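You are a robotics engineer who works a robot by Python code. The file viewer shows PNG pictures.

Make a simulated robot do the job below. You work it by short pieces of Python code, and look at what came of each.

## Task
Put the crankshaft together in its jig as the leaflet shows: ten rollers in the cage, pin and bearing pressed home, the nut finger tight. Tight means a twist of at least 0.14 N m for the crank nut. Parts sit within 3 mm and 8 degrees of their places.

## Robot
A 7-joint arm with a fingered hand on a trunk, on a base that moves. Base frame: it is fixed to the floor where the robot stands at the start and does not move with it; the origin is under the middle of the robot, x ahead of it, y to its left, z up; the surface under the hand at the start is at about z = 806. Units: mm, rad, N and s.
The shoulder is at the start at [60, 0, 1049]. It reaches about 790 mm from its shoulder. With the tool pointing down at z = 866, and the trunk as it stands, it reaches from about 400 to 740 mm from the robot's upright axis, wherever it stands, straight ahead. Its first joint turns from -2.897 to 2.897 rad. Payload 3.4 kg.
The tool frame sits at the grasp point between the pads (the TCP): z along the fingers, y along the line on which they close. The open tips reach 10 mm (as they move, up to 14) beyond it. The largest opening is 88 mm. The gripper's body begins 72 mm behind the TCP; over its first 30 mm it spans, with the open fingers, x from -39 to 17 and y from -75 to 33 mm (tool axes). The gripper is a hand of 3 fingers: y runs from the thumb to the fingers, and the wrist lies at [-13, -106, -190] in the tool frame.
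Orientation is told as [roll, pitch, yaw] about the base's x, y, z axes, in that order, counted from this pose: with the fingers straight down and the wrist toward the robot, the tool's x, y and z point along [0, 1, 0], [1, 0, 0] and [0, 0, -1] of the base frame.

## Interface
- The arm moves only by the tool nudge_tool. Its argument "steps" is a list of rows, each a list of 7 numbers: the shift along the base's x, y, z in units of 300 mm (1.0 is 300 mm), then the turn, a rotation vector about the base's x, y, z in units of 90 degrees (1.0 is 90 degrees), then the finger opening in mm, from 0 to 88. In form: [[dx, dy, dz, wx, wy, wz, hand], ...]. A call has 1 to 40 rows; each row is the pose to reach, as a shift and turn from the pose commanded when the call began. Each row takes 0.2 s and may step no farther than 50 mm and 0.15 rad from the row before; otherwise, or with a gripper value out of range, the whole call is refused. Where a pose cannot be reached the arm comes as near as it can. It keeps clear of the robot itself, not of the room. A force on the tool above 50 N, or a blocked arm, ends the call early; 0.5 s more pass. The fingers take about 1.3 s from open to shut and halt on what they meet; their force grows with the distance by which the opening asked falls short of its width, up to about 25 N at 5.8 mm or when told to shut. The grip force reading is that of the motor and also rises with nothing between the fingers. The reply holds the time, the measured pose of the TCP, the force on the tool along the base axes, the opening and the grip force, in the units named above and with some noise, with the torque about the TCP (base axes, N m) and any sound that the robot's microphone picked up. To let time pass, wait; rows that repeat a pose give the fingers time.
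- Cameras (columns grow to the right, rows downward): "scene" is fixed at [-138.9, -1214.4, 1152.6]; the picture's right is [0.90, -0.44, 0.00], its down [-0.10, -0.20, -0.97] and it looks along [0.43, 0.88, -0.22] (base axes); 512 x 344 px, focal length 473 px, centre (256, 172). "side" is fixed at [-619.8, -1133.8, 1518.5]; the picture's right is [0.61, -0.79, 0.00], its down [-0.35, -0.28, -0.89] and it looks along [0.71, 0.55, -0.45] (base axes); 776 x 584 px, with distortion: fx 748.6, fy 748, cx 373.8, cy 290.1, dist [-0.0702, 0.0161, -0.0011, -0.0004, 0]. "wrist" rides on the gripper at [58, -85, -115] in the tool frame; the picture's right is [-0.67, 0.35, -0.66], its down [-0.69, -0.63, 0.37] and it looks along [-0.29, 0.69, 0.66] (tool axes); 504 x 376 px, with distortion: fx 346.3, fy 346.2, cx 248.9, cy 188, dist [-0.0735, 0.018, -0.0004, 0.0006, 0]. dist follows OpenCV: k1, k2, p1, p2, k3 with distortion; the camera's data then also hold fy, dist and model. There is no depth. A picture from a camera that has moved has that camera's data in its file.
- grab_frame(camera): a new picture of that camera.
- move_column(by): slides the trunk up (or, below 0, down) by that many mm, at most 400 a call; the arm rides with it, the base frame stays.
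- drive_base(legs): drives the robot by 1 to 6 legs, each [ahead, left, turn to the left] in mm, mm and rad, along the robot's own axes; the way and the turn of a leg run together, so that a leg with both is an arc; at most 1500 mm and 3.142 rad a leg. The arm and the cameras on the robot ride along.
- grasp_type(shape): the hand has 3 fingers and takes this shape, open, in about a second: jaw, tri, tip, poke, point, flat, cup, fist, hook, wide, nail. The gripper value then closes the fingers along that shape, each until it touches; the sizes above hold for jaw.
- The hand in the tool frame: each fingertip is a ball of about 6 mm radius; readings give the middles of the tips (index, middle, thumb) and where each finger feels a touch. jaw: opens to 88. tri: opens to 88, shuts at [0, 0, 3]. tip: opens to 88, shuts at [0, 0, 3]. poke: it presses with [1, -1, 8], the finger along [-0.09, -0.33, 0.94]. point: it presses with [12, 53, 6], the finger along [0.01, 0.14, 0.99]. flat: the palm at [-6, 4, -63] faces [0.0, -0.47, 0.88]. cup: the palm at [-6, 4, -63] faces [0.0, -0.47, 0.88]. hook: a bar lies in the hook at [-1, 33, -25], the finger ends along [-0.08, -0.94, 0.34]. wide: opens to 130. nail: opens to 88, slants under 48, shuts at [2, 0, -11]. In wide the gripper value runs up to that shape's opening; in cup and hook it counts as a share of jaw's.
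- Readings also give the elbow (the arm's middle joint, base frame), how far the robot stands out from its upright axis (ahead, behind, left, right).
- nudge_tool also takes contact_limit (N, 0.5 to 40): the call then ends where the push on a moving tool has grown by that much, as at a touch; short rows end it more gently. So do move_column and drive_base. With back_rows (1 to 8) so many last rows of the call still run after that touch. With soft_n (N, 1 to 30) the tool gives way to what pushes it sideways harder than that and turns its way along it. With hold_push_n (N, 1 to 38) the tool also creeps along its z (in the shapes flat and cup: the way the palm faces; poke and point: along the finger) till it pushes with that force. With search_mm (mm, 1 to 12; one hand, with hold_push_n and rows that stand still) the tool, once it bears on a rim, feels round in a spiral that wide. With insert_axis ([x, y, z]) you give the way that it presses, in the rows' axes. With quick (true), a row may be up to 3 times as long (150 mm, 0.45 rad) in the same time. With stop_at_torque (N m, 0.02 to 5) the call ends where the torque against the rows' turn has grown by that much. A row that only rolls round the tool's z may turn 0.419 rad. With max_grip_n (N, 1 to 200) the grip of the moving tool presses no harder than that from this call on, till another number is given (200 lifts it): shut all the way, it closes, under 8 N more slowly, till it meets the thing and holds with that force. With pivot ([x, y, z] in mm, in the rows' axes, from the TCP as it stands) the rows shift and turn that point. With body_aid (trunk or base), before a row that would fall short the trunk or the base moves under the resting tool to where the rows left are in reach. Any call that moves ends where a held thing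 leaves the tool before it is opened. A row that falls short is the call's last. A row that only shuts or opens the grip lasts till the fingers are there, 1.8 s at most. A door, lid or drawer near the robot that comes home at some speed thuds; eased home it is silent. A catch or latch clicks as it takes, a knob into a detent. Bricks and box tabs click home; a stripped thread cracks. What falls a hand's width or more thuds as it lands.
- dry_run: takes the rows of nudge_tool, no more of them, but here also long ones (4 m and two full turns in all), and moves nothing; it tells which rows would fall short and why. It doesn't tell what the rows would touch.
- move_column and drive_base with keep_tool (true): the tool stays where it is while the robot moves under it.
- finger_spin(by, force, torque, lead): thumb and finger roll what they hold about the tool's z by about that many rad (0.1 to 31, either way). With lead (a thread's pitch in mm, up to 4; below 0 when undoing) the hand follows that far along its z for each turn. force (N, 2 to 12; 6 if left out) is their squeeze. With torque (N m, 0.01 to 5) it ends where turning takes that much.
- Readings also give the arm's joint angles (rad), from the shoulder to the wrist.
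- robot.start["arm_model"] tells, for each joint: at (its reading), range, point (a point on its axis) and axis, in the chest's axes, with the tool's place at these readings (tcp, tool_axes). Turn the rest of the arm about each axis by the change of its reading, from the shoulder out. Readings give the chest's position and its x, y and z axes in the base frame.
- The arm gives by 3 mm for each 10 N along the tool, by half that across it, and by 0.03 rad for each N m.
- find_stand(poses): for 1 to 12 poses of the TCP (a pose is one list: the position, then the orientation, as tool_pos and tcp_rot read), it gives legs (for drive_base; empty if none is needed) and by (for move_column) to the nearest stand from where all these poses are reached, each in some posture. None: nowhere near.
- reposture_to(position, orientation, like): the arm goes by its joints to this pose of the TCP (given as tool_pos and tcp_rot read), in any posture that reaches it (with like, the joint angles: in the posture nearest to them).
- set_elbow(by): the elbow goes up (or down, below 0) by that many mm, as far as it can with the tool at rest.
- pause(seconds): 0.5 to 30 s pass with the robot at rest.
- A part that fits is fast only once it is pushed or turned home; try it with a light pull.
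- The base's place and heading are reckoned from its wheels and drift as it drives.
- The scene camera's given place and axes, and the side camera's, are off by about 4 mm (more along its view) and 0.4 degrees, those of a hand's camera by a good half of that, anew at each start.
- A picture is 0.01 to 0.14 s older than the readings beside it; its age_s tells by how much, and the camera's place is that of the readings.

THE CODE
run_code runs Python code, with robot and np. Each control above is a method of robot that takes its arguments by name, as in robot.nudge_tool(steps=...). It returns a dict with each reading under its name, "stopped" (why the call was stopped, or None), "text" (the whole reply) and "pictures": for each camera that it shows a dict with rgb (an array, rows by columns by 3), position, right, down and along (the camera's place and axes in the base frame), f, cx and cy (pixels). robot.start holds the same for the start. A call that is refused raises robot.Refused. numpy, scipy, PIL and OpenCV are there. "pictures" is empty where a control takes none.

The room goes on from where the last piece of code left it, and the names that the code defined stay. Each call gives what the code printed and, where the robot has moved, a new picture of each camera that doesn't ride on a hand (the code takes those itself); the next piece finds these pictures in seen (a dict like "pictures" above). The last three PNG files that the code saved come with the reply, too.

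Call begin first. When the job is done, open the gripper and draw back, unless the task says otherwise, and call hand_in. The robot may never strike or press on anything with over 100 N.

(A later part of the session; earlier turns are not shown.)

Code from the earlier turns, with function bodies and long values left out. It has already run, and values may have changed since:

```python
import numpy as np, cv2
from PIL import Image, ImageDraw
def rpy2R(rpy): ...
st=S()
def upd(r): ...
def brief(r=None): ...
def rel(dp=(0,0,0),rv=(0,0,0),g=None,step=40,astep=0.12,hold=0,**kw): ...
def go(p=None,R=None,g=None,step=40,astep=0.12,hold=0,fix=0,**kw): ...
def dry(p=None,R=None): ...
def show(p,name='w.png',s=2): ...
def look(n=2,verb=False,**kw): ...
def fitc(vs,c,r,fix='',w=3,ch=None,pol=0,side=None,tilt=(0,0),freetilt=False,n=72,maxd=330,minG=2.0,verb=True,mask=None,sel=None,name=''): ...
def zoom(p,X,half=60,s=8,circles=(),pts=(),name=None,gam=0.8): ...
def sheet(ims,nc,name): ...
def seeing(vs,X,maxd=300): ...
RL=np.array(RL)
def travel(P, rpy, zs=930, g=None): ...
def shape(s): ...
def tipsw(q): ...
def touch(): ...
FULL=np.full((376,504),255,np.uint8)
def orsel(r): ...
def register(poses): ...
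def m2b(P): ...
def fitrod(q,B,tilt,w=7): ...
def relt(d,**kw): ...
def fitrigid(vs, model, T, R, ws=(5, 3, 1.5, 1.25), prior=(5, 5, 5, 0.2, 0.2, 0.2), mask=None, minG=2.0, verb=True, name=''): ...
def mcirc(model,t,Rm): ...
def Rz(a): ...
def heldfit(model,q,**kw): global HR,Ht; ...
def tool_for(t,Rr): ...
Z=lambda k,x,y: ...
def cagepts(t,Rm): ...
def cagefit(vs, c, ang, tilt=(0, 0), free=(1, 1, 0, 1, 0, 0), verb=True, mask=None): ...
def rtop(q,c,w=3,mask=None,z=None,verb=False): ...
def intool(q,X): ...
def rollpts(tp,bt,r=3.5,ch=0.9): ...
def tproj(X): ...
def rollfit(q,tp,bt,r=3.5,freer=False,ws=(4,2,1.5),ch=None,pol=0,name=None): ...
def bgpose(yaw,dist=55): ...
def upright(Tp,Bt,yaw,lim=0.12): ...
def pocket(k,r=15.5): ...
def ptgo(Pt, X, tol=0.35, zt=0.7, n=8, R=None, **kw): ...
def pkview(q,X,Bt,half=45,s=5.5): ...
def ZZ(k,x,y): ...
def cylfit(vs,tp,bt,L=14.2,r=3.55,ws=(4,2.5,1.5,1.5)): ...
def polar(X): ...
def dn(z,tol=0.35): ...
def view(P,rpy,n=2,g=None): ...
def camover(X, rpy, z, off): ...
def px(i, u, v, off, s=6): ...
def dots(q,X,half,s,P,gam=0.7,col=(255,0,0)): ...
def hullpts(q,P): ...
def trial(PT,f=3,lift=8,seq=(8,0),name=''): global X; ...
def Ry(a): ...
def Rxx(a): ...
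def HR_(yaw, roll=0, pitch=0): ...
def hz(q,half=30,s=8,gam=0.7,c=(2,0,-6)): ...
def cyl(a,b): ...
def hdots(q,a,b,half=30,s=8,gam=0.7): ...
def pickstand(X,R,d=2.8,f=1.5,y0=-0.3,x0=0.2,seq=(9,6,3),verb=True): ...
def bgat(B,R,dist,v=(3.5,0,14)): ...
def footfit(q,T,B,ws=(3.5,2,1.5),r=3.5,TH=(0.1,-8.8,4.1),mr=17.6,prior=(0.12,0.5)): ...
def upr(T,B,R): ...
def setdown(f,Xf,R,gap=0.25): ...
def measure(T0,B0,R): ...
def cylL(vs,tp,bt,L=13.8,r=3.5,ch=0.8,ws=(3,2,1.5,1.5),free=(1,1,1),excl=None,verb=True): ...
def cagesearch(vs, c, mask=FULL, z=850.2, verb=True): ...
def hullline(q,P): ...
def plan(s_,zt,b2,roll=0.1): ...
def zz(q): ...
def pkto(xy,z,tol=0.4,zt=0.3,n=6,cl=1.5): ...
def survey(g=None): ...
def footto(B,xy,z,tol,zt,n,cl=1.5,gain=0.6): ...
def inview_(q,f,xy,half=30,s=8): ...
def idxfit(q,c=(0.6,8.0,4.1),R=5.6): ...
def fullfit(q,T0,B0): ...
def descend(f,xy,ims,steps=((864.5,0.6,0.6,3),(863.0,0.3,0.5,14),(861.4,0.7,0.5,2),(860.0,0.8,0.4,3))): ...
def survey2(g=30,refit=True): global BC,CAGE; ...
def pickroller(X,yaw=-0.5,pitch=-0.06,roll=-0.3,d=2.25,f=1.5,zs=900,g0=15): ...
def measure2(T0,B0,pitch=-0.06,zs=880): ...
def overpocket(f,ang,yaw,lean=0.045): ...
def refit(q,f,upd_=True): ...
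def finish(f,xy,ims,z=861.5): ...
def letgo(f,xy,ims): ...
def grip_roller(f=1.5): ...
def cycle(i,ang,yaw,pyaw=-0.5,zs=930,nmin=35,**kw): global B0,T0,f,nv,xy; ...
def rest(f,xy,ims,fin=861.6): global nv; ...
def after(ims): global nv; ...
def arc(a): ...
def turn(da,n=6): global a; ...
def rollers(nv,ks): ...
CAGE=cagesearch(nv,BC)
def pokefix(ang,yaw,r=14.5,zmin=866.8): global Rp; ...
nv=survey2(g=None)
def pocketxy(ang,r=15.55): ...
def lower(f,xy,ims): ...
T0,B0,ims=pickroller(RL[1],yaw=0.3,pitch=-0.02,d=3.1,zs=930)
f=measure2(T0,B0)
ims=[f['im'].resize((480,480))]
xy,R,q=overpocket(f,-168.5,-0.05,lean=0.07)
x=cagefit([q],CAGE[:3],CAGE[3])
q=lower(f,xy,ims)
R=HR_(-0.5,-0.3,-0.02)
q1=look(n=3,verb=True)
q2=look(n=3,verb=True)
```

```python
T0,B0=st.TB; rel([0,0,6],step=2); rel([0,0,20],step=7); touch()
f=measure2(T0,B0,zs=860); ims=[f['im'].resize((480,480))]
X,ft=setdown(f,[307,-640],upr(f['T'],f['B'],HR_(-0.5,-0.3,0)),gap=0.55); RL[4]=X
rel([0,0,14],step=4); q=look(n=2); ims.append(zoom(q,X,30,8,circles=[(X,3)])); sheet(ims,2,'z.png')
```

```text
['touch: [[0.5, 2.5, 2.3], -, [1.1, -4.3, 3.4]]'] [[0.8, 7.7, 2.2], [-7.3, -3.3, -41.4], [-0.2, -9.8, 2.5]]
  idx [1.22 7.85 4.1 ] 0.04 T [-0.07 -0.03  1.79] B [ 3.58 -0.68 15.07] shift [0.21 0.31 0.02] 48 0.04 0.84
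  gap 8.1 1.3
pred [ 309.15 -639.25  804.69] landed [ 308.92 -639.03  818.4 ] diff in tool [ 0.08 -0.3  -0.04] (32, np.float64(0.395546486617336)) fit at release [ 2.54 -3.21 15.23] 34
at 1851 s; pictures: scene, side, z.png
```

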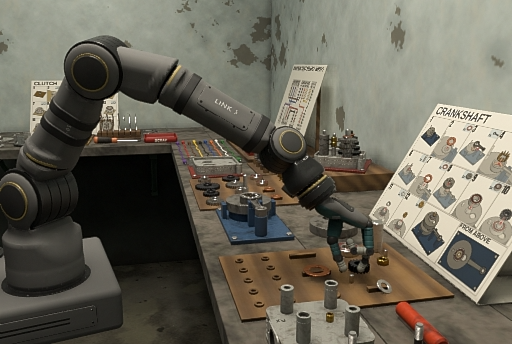

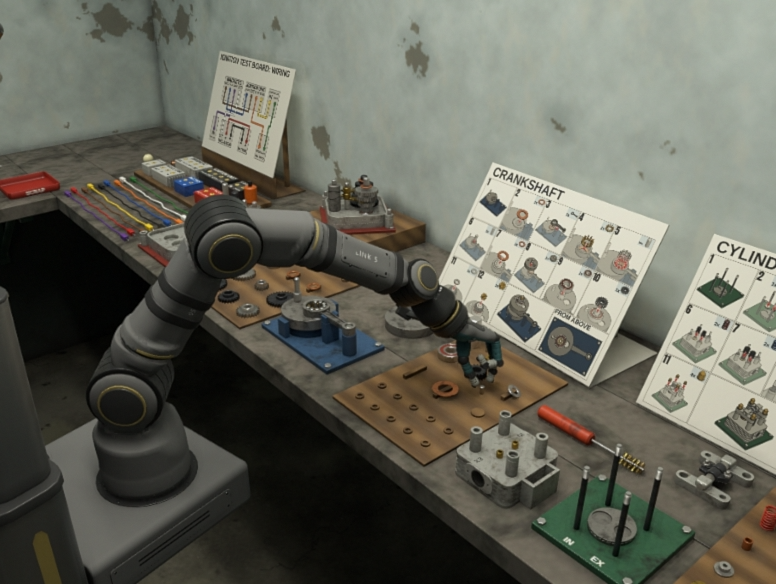

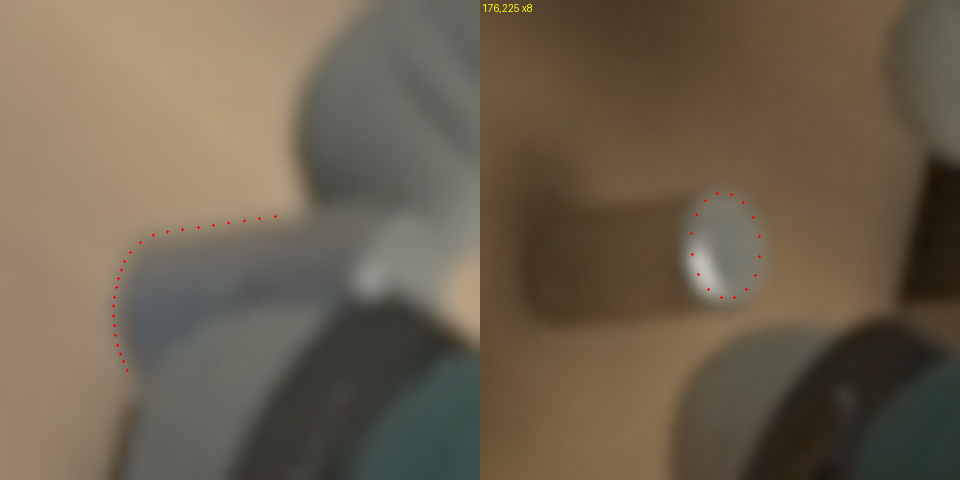

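```python
def grip_roller(f=1.5):
    for g in (11,8,5,2): rel(g=g,hold=2,max_grip_n=f)
    upd(robot.pause(seconds=0.6)); t=st.r.get('touch'); print('  grip',st.r['finger_gap'],st.r['grip_force'],t,st.r['fingertips'][0],st.r['fingertips'][2])
    return t is not None and bool(t[0]) and bool(t[2]) and abs(t[0][1]-3)<2 and abs(t[2][1]+4)<2 and st.r['finger_gap']>3
def creep(f,xy,ims,z=861.3):
    # short steps; go down only while centred
    q=look(n=1); log=[]
    for i in range(70):
        b=q['P']+q['R']@f['B']; e=xy-b[:2]; m=np.linalg.norm(e); log.append((m.round(1),b[2].round(1)))
        if b[2]<z+0.3: break
        dz=-0.8 if m<0.45 else 0.
        r=rel(np.r_[e*0.55,dz],hold=1,contact_limit=1.5); q=look(n=1)
        if r['stopped']: print('  stop',r['stopped'][:50],r.get('touch')); break
    b=q['P']+q['R']@f['B']; print('  ',[(float(a),float(c)) for a,c in log]); print('  final',(b-np.r_[xy,0]).round(2),st.r.get('touch')); ims.append(inview_(look(n=2),f,xy))
def insert(ang,yaw,lean=0.07):
    global xy
    ims=[f['im'].resize((480,480))]
    xy,R,q=overpocket(f,ang,yaw,lean=lean); x=cagefit([q],CAGE[:3],CAGE[3]); print('  elbow',st.r['elbow'],'loc',q['n'],q['sd'].round(2),'cage diff',(x[:2]-CAGE[:2]).round(2))
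    assert q['n']>35
    for z,tol,zt,n in ((873,0.8,1,3),(869,0.6,0.6,4),(867.5,0.5,0.5,10)):
        footto(f['B'],xy,z,tol,zt,n); q=look(n=3)
        if z<870: refit(q,f,z<868)
    ims.append(inview_(q,f,xy)); creep(f,xy,ims); after(ims)
T0,B0,ims=pickroller(RL[4],yaw=-0.5,pitch=-0.02,d=3.0,zs=840); f=measure2(T0,B0)
assert f['n']>=30 and f['med']<0.12 and np.linalg.norm(f['B']-B0)<2.6
insert(119,-0.95)
```

```text
at [ 310.29 -638.53  852.67] rpy [-0.304 -0.026 -0.501] err [-0.91  0.09 -2.2 ] n 61 sd [0.07 0.11 0.17]
  top [ 308.58 -639.26  818.4 ] (32, np.float64(0.15431806885879332)) 46
  top [ 308.27 -639.73  818.4 ] (32, np.float64(0.29371876911966155)) 47
  err [-0.09 -0.29 -0.06] moved [ 0.06 -0.07  0.  ] top in tool [-0.7   0.01  1.33] foot [ 3.45 -0.35 14.54] (32, np.float64(0.25588461845638477))
  grip 5.0 1.5 [[0.2, 4.1, 3.7], None, [0.0, -2.8, 3.1]] [0.7, 9.1, 3.9] [0.3, -8.2, 2.4]
  idx [1.28 8.1  4.1 ] 0.06 T [-0.08  0.59  1.3 ] B [ 3.58  0.61 14.6 ] shift [0.13 0.97 0.05] 48 0.02 0.82
  gap 5.0 1.5
  pocket 119.2 [ 282.11 -276.63] rpy [-0.261  0.072 -0.95 ] axis [-0.03  0.06 -0.98]
at [ 281.89 -276.83  894.16] rpy [-0.257  0.07  -0.946] err [ 0.73 -0.01  0.88] n 105 sd [0.07 0.09 0.13]
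cage c [ 289.53 -289.86  850.2 ] pocket angle -25.5 tilt [0. 0.] score 14.1
  elbow [-9.6, -330.0, 1160.8] loc 98 [0.07 0.08 0.13] cage diff [-0.17  0.35]
  foot [ -0.56   0.14 871.68] n 89  [[0.2, 4.6, 3.0], None, [0.2, -3.3, 3.3]]
  foot [  0.06   0.06 868.73] n 93  [[0.1, 3.9, 3.6], None, [0.0, -3.1, 3.5]]
     refit [ 0.1   0.03 -0.03] 47 0.05 good
  foot [  0.42   0.08 867.88] n 105  [[-1.0, 3.8, 3.7], None, [-0.7, -3.1, 2.8]]
     refit [-0.02  0.24  0.  ] 39 0.09 good
  stop stopped in row 1: the held thing left the tool; th None
   [(0.5, 868.0), (0.4, 868.1), (1.0, 867.0), (0.2, 866.8), (0.1, 866.7), (0.2, 865.5), (0.2, 865.2), (0.4, 864.4), (0.3, 863.5)]
  final [ -0.15   0.31 863.22] None
elbow [-93.8, -332.8, 1190.3]
outer c [ 290.02 -289.95  865.7 ] r 25.25  views 3 n 200 med 0.28
cage c [ 289.75 -290.2   850.2 ] pocket angle -24.9 tilt [0. 0.] score 46.3
at 1899 s; pictures: scene, side, z.png
```

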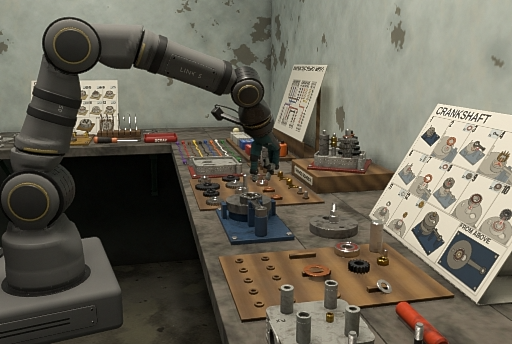

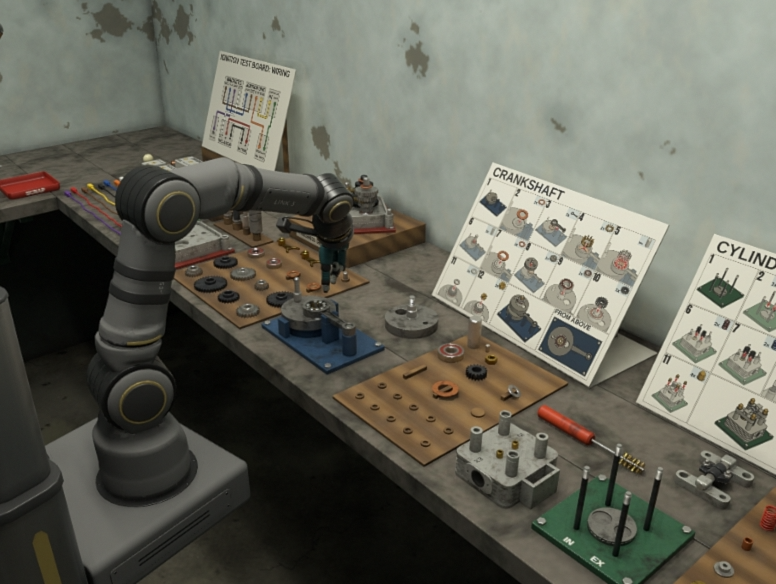

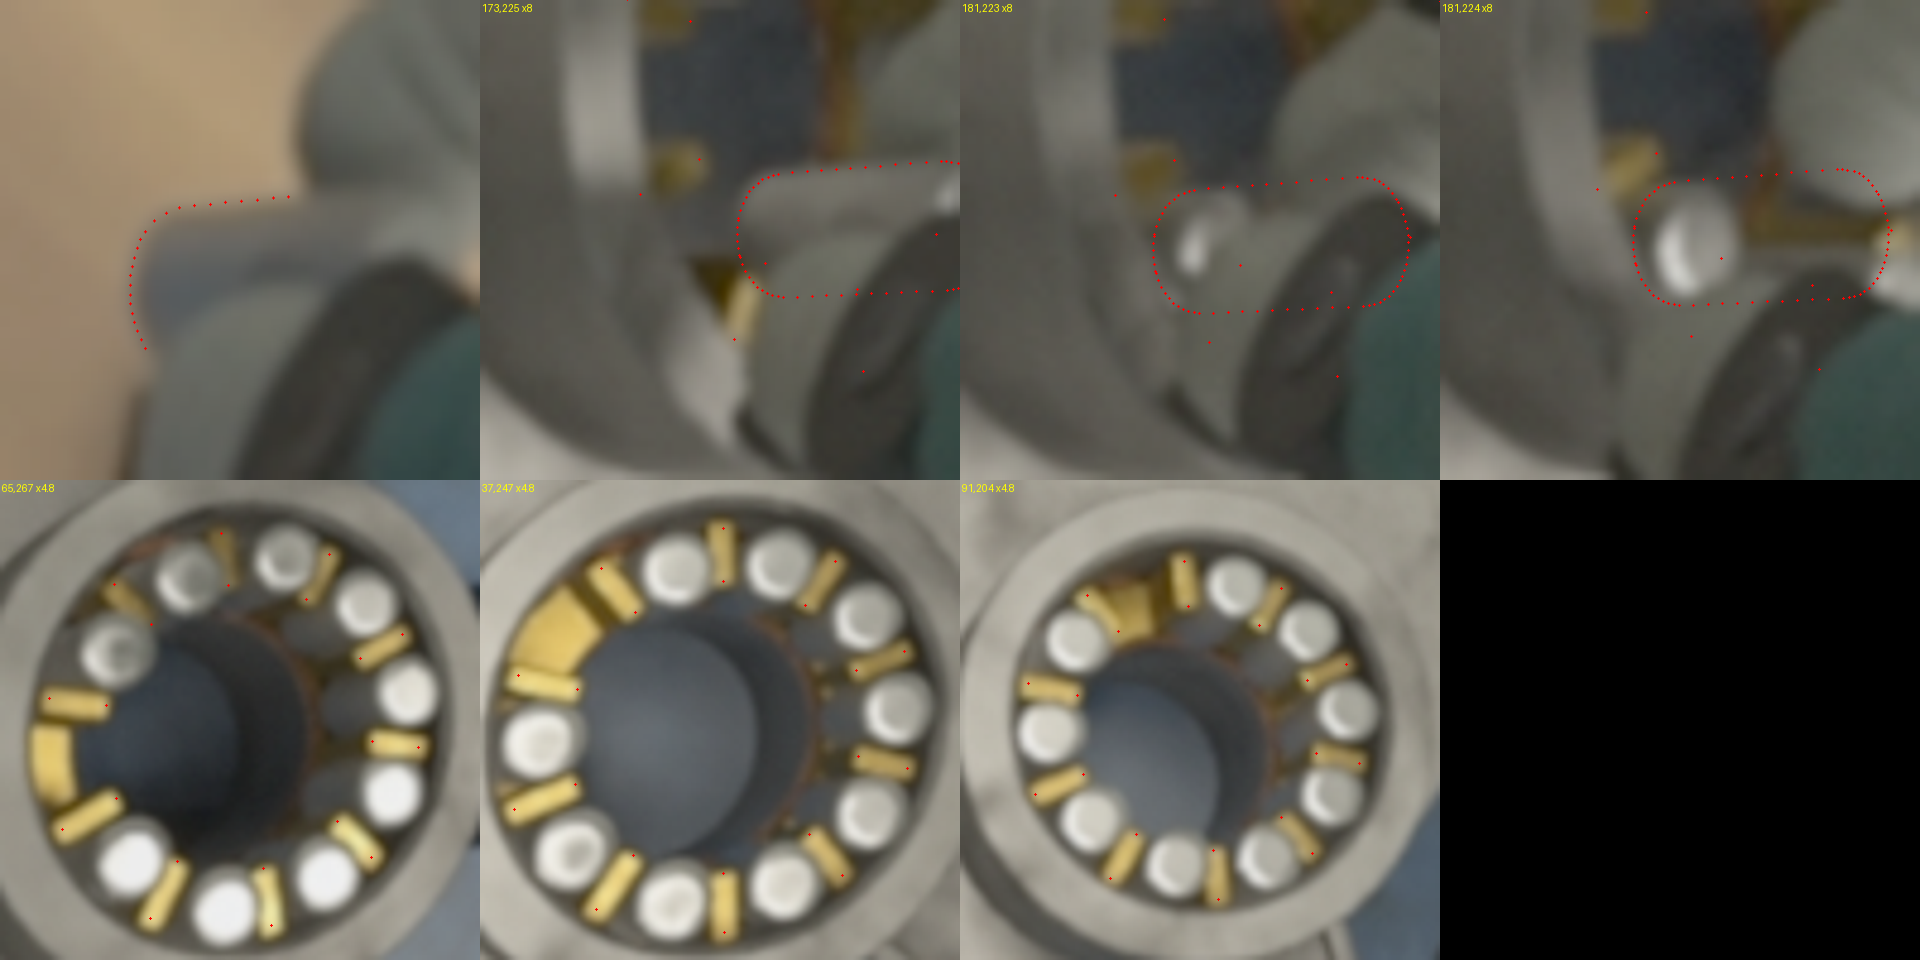

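```python
pv=[]
for P,R in (([420,-560,930],HR_(-0.5,0,0.0)),([440,-560,925],HR_(-0.2,0.1,0.1)),([400,-590,925],HR_(-0.9,0,0)),([380,-580,915],HR_(-0.3,-0.2,-0.1)),([400,-620,905],HR_(-0.5,0,0))):
    if not pv: go([st.p[0],st.p[1],940],hold=0)
    q=view(P,R,n=3,g=60)
    if q: pv.append(q); print(q['n'],q['sd'].round(2))
sheet([Image.fromarray(q['rgb']) for q in pv],3,'w.png')
sheet([zoom(q,[425,-548,835],70,4.5) for q in pv],3,'z.png')
```

```text
76 [0.08 0.13 0.15]
62 [0.08 0.12 0.14]
skip [400, -590, 925] would fall short: row 1, 2, 3, 4, 5, 6 (row 1: joint 4 at its end (1 is at the shoulder); short by 5
skip [380, -580, 915] would fall short: row 1, 2, 3, 4 (row 1: joint 4 at its end (1 is at the shoulder); short by 14.0 mm
skip [400, -620, 905] would fall short: row 1, 2, 3 (row 1: joint 4 at its end (1 is at the shoulder); short by 19.0 mm an
at 1906 s; pictures: scene, side, w.png, z.png
```

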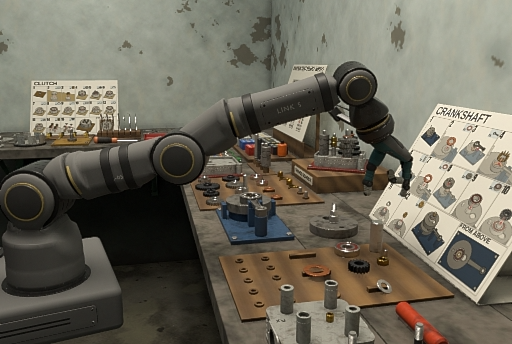

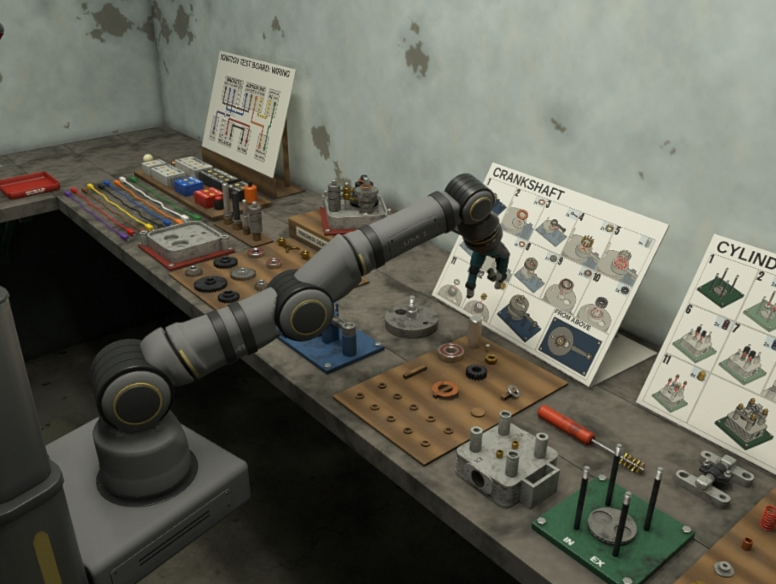

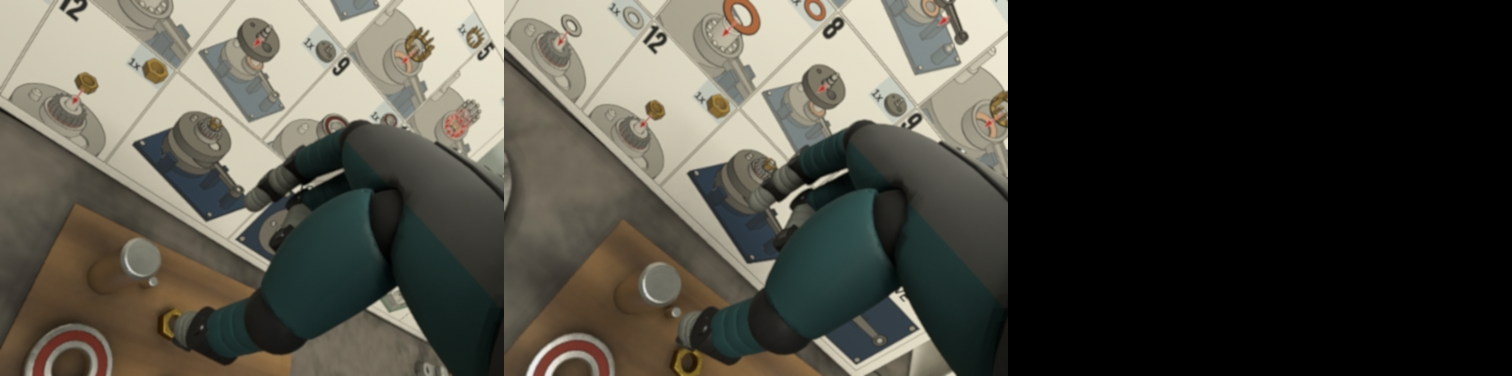

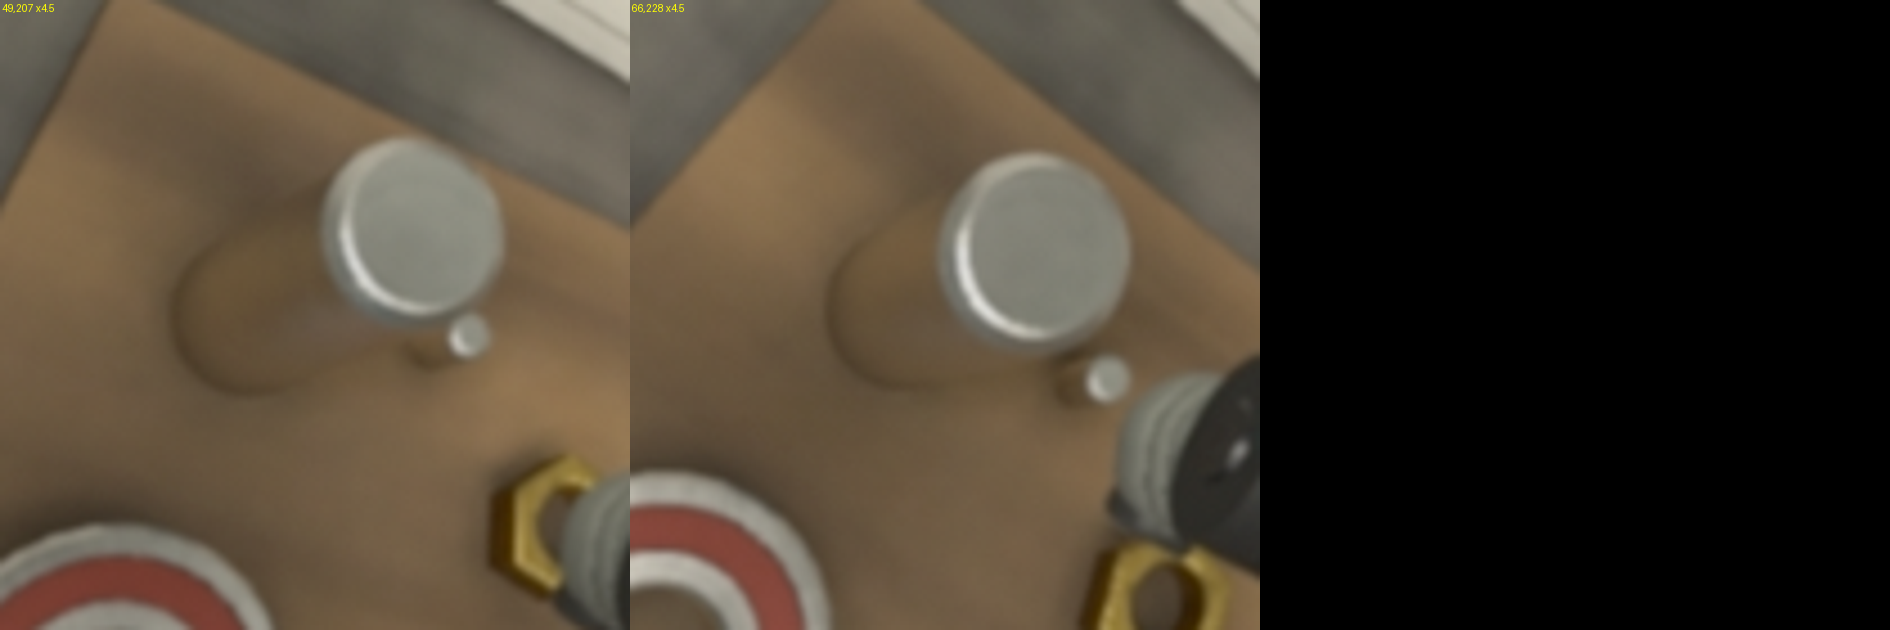

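```python
print(st.r['text']); am=robot.start['arm_model']; print(am)
```

```text
clock: 1905.7
tool_pos: [437.0, -558.7, 924.0]
tcp_rot: [0.093, 0.096, -0.21]
ft_force: [0.2, -0.1, -0.4]
ft_torque: [0.03, 0.04, 0.01]
finger_gap: 55.8
grip_force: 0.0
shape: tip
fingertips: [[-0.1, 36.5, 3.1], [-6.7, -3.7, -39.1], [-0.6, -35.6, 2.5]]
joint angles: [0.464, 1.173, 0.0, 0.105, 0.209, 1.347, -0.213]
elbow: [87.7, -441.8, 1001.8]
joints allow a turn about the tool's z of: [0.175, 0.0]
trunk travel left (down, up): [-403.0, 187.0]
robot x, y, heading: [-195.7, -326.2, 0.003]
stands out: [687.0, 245.0, 243.0, 292.0]
chest position: [-197.6, -327.1, 930.6]
chest axes: [[1.0, 0.0003, -0.0001], [-0.0003, 1.0, 0.0], [0.0001, 0.0, 1.0]]
{'at': [0.25639, 0.03089, -0.13404, 1.73678, 0.33091, 0.7929, -0.55135], 'range': [[-2.86234, 2.86234], [-1.46608, 2.05949], [-2.56563, 2.56563], [0.03491, 2.56563], [-2.86234, 2.86234], [-2.00713, 2.00713], [-3.00197, 3.00197]], 'point': [[60.4, -0.3, -153.2], [60.4, -0.4, 0.3], [62.8, -1.0, 78.4], [100.0, -15.5, 259.5], [196.3, -55.1, 273.6], [387.8, -134.0, 232.3], [429.9, -134.1, 176.3]], 'axis': [[-0.0004, 0.0003, -1.0], [0.2535, 0.9673, 0.0002], [0.0302, -0.0082, 0.9995], [0.3804, 0.9248, -0.004], [0.9066, -0.3738, -0.1958], [0.4191, 0.8516, 0.3148], [0.6012, -0.0005, -0.7991]], 'slides': [False, False, False, False, False, False, False], 'tcp': [493.6, -121.4, 42.4], 'tool_axes': [[0.0007, 1.0, -0.0001], [1.0, -0.0007, -0.0007], [-0.0007, -0.0001, -1.0]]}
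at 1906 s; pictures: none, as the robot has not moved
```

```python
rel(g=15,hold=1)
upd(robot.reposture_to(position=[380,-520,965],orientation=[0,0,-0.4],like=[0.4,0.55,0,1.25,0.2,0.9,-0.2])); print(st.r['joint angles'],st.r['elbow']); brief()
def dry2(p=None,R=None):
    return dry(p,R).split('\n')[0][:110]
c=fitc(pv,[425,-548,859],10.5,w=8,mask=FULL,ch=[0,0,1],pol=-1,name='pin top')
for yaw in (-0.2,-0.5,-0.8,-1.2):
    print(yaw,[dry2(RL[9]+[0,0,2],HR_(yaw,r,p))[:70] for r,p in ((0.3,-0.05),(0.15,-0.15))])
```

```text
[0.26, 0.408, -0.161, 1.279, 0.075, 0.813, -0.021] [-7.2, -369.2, 1156.7]
t 1909.7 pos [379.6, -519.6, 965.1] rot [-0.002, -0.002, -0.397] F [-0.5, 0.1, -0.6] T [0.01, 0.0, 0.0] gap 15.9 gf 0.1 stop: None
pin top c [ 430.89 -548.7   863.49] r 10.42  views 2 n 99 med 0.23
-0.2 ['every row is in reach', 'every row is in reach']
-0.5 ['every row is in reach', 'every row is in reach']
-0.8 ['every row is in reach', 'every row is in reach']
-1.2 ['every row is in reach', 'every row is in reach']
at 1910 s; pictures: scene, side
```

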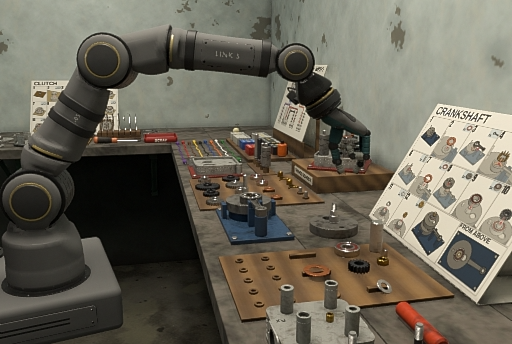

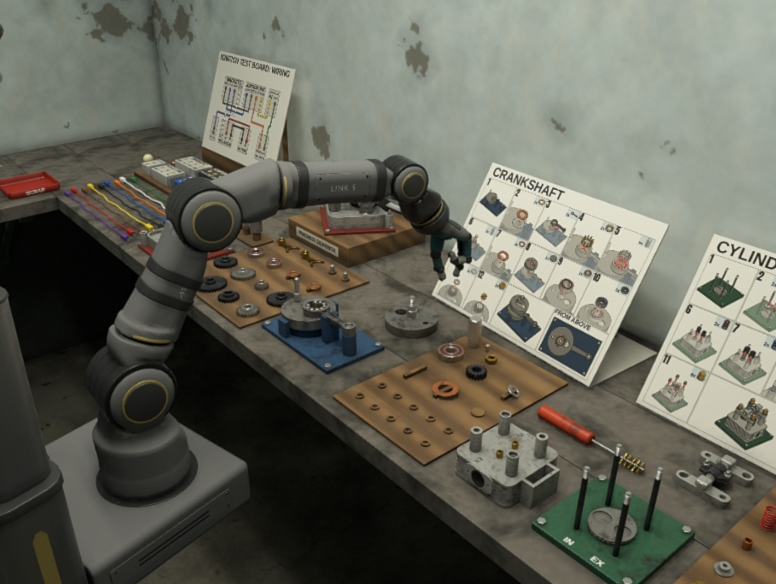

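```python
PINT=c[:3].copy()
T0,B0,ims=pickroller(RL[9],yaw=-0.25,roll=0.2,pitch=-0.05,d=3.2,zs=930); print(st.r['joint angles']); touch()
rel([-30,-20,10],step=10); R=HR_(-0.25,0.2,-0.05); Xf=np.array([307,-640,804.6])
travel(Xf-R@B0+[0,0,12],R,zs=860)
for z in (4,1.5): q,e,s=ptgo(B0,Xf+[0,0,z],tol=2,zt=0.5,n=4)
for i in range(8):
    dz=(q['P']+q['R']@B0)[2]-804.6
    if dz<0.4: break
    rel([0,0,-max(0.3,dz*0.6)],hold=1); q=look(n=1)
pred=q['P']+q['R']@B0; print(pred)
for g in (8,16): rel(g=g,hold=2)
rel([0,0,14],step=4); q=look(n=2); c=rtop(q,pred,w=7,z=818.4); c=rtop(q,c,w=3,z=818.4,verb=True); RL[9]=c
sheet(ims+[zoom(q,c,24,10,circles=[(c,3)])],3,'z.png')
```

```text
at [ 430.36 -580.33  851.65] rpy [ 0.202 -0.053 -0.251] err [-0.82  0.65 -1.33] n 37 sd [0.09 0.11 0.14]
  top [ 430.52 -578.19  818.4 ] (25, np.float64(0.18505345681386695)) 34
  top [ 430.57 -578.17  818.4 ] (29, np.float64(0.2171029578526567)) 31
  err [-0.07 -0.34 -0.1 ] moved [-0.15  0.07  0.  ] top in tool [ 0.85 -0.17  0.93] foot [-1.92 -0.9  14.47] (27, np.float64(0.25153729376363065))
  grip 3.4 0.1 [[0.1, 4.9, 2.9], None, [-0.2, -2.6, 2.3]] [1.0, 8.3, 3.8] [-0.6, -8.6, 3.7]
[0.607, 0.82, 0.098, 1.07, 0.468, 0.67, -0.531]
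    ['touch: [[0.5, 3.8, 2.7], -, [0.4, -2.7, 2.9]]'] [[1.2, 8.4, 2.7], [-7.3, -3.5, -39.3], [-0.6, -8.2, 1.8]]
[ 307.015 -639.431  804.328]
top c [ 307.31 -640.46  818.4 ] r 3.0  views 1 n 19 med 0.1
at 1944 s; pictures: scene, side, z.png
```

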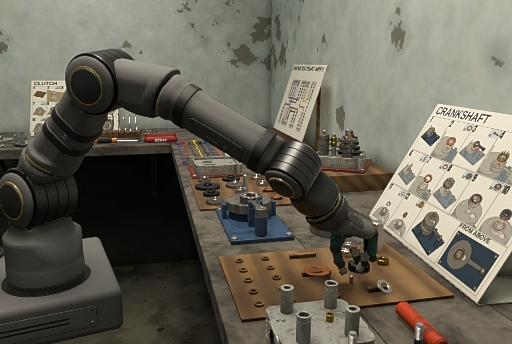

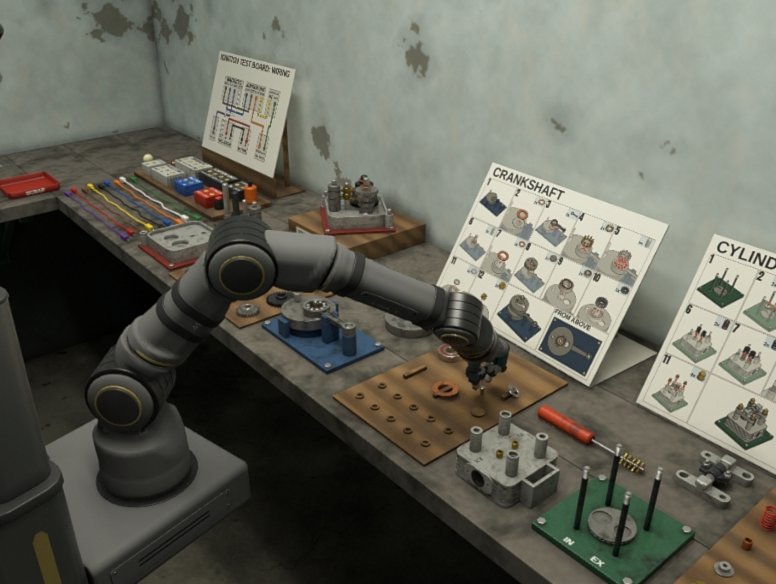

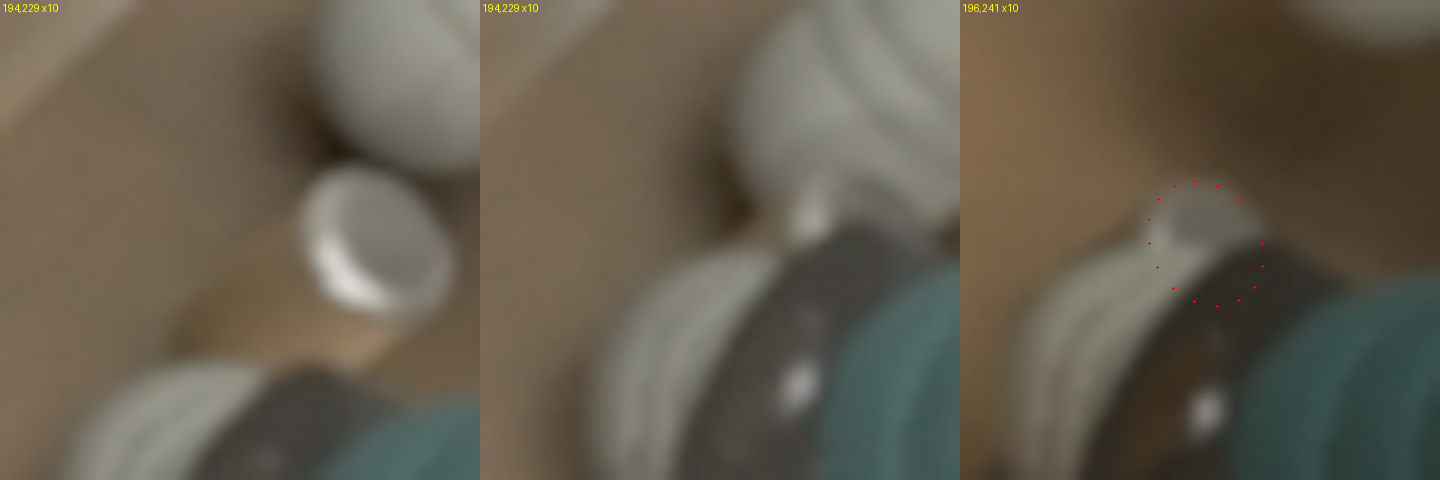

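```python
T0,B0,ims=pickroller(RL[9],yaw=-0.5,pitch=-0.02,d=2.8,zs=850); f=measure2(T0,B0)
assert f['n']>=30 and f['med']<0.12 and np.linalg.norm(f['B']-B0)<2.6
insert(83,-1.0,lean=0.04)
```

```text
at [ 307.82 -639.58  850.28] rpy [-0.296 -0.022 -0.504] err [-0.05 -0.29  0.19] n 53 sd [0.08 0.1  0.17]
  top [ 307.04 -640.83  818.4 ] (32, np.float64(0.24833493476109644)) 53
  top [ 306.86 -640.93  818.4 ] (32, np.float64(0.2815012129530766)) 49
  err [-0.   -0.26  0.18] moved [ 0.08 -0.15  0.  ] top in tool [-0.69 -0.1   1.14] foot [ 3.36 -0.44 14.39] (32, np.float64(0.3249165995798561))
  grip 4.3 2.4 [[1.2, 2.8, 3.3], None, [-0.4, -3.9, 3.0]] [1.7, 8.5, 4.1] [-0.2, -9.2, 3.0]
  idx [1.43 7.17 4.1 ] 0.05 T [-0.19 -0.77  1.14] B [ 3.2  -0.33 14.5 ] shift [-0.16  0.11  0.11] 45 0.04 0.84
  gap 4.3 1.4
  pocket 83.1 [ 291.65 -274.6 ] rpy [-0.223  0.063 -0.998] axis [ 0.    0.04 -0.98]
at [ 291.61 -276.03  894.77] rpy [-0.225  0.061 -0.999] err [0.79 0.42 0.02] n 108 sd [0.06 0.07 0.13]
cage c [ 290.03 -290.27  850.2 ] pocket angle -24.6 tilt [0. 0.] score 17.7
  elbow [-33.6, -242.1, 1157.2] loc 113 [0.06 0.06 0.12] cage diff [ 0.28 -0.07]
  foot [ -0.09   0.02 872.67] n 83  [[0.7, 3.2, 3.6], None, [-0.1, -3.2, 3.2]]
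  foot [  0.22   0.04 868.78] n 100  [[0.9, 3.0, 3.3], None, [-0.4, -2.6, 2.8]]
     refit [-0.24  0.28  0.04] 42 0.18 poor
  foot [  0.08  -0.05 867.32] n 92  [[1.2, 2.6, 2.9], None, [0.6, -2.3, 3.6]]
     refit [-0.1   0.04  0.02] 35 0.08 good
  stop stopped in row 2: the held thing left the tool; th None
   [(0.1, 867.3), (0.2, 866.8), (0.4, 865.7), (0.2, 865.1), (0.5, 864.2)]
  final [  0.26   0.29 863.57] None
elbow [-93.1, -326.3, 1190.8]
outer c [ 290.   -289.96  865.7 ] r 25.25  views 3 n 205 med 0.27
cage c [ 289.71 -290.25  850.2 ] pocket angle -24.8 tilt [0. 0.] score 45.8
at 1993 s; pictures: scene, side, z.png
```

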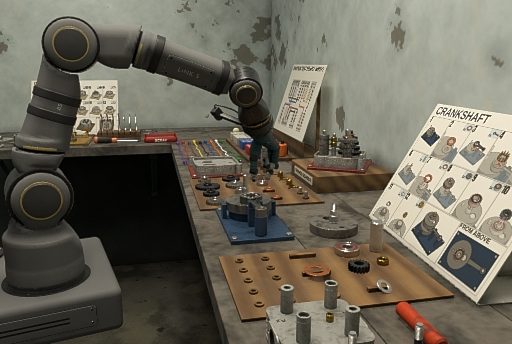

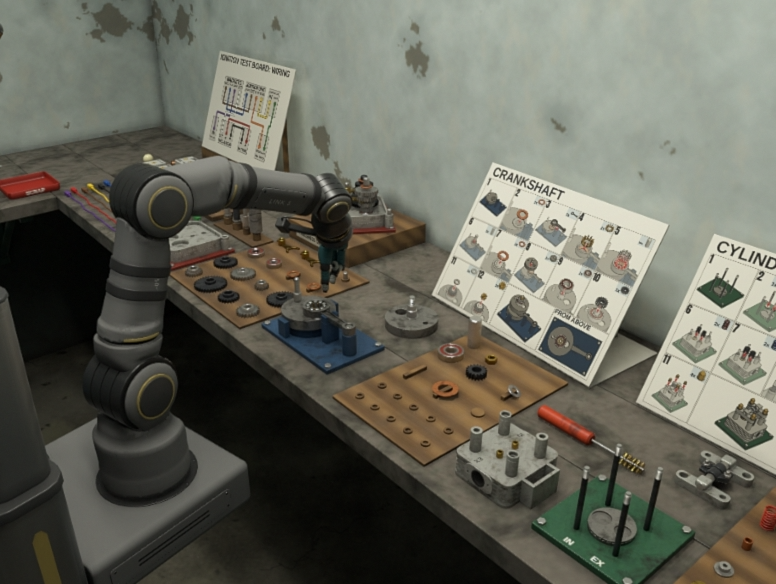

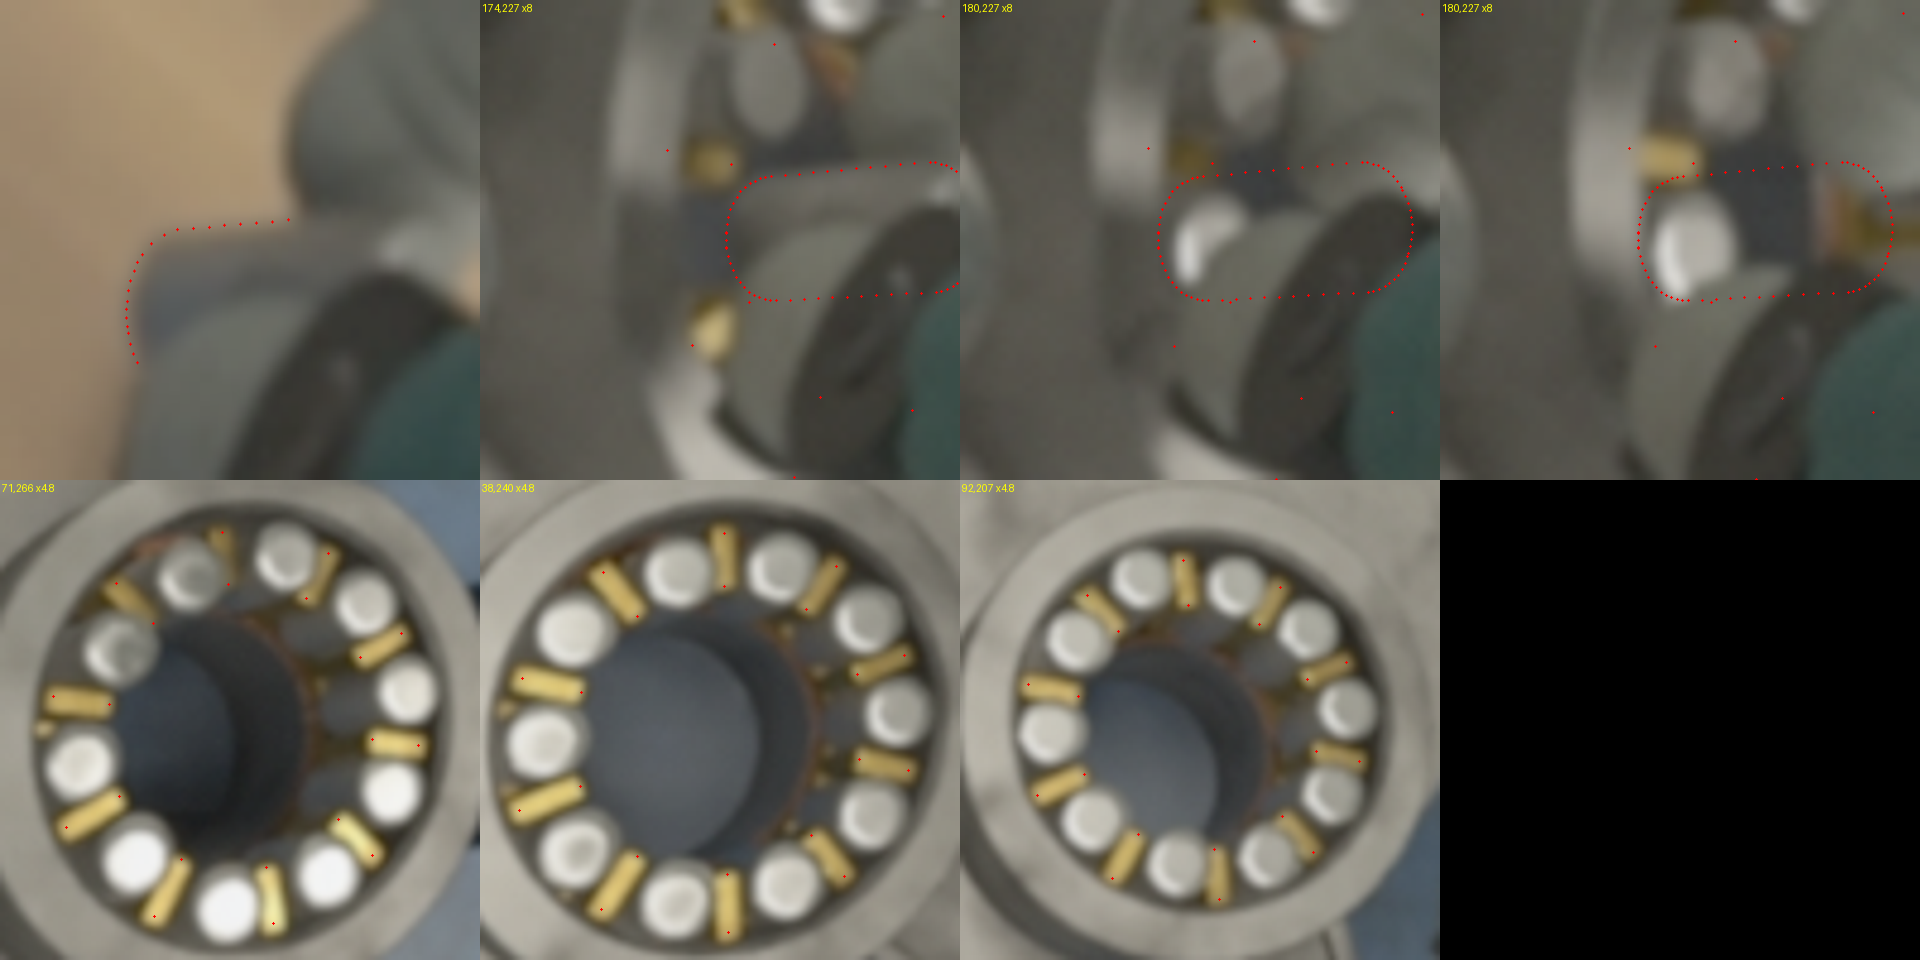

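```python
RS=rollers(nv,range(-4,6))
def wristdist(P,R):
    R=rpy2R(R) if np.ndim(R)==1 else R; return np.linalg.norm(np.array(P,float)+R@[-13,-106,-190]-np.array(st.r['chest position'])-[60.4,0,0])
_dry=dry
def dry(p=None,R=None):
    d=wristdist(st.p if p is None else p,st.R if R is None else R)
    return _dry(p,R) if d<558 else 'too stretched %.0f'%d
go([340,-400,940],HR_(-0.4,0,0),hold=0)
for P,R in (([410,-570,905],HR_(-0.9,0,0)),([390,-570,900],HR_(-0.3,-0.2,-0.1)),([395,-560,895],HR_(0.1,0.0,-0.1)),([425,-580,900],HR_(-0.4,-0.3,-0.1))):
    q=view(P,R,n=3,g=60)
    if q: pv.append(q); print(q['n'],q['sd'].round(2),st.r['joint angles'][3])
c=fitc(pv,PINT,10.4,w=3,mask=FULL,ch=[0,0,1],pol=-1,name='pin top')
b=fitc(pv,[430.9,-548.7,805.5],11.8,fix='z',w=3,mask=FULL,side='near',name='pin foot')
sheet([zoom(q,[431,-549,835],80,3.8,circles=[(c[:3],c[3]),(b[:3],b[3])]) for q in pv],3,'z.png')
```

```text
-4 z 864.68 r 15.47 dang 0.0 r from hole 15.45 0.33
-3 z 864.62 r 15.23 dang 0.4 r from hole 15.3 0.39
-2 z 865.04 r 15.72 dang -0.4 r from hole 15.84 0.36
-1 z 864.9 r 15.58 dang -0.3 r from hole 15.72 0.17
0 z 865.08 r 15.56 dang -0.7 r from hole 15.66 0.13
1 z 865.5 r 14.88 dang 0.6 r from hole 14.9 0.16
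2 z 865.74 r 14.8 dang 1.0 r from hole 14.73 0.27
3 z 864.49 r 16.61 dang 1.1 r from hole 16.48 0.27
4 z 864.46 r 15.79 dang -0.6 r from hole 15.66 0.33
5 z 865.85 r 17.07 dang 0.5 r from hole 16.97 0.4
71 [0.1  0.1  0.15] 1.044
86 [0.08 0.13 0.16] 1.433
107 [0.07 0.1  0.15] 1.241
55 [0.08 0.11 0.12] 1.185
pin top c [ 431.23 -548.74  863.63] r 10.64  views 6 n 354 med 0.38
pin foot c [ 430.99 -548.92  805.5 ] r 12.02  views 6 n 200 med 0.26
at 2003 s; pictures: scene, side, z.png
```

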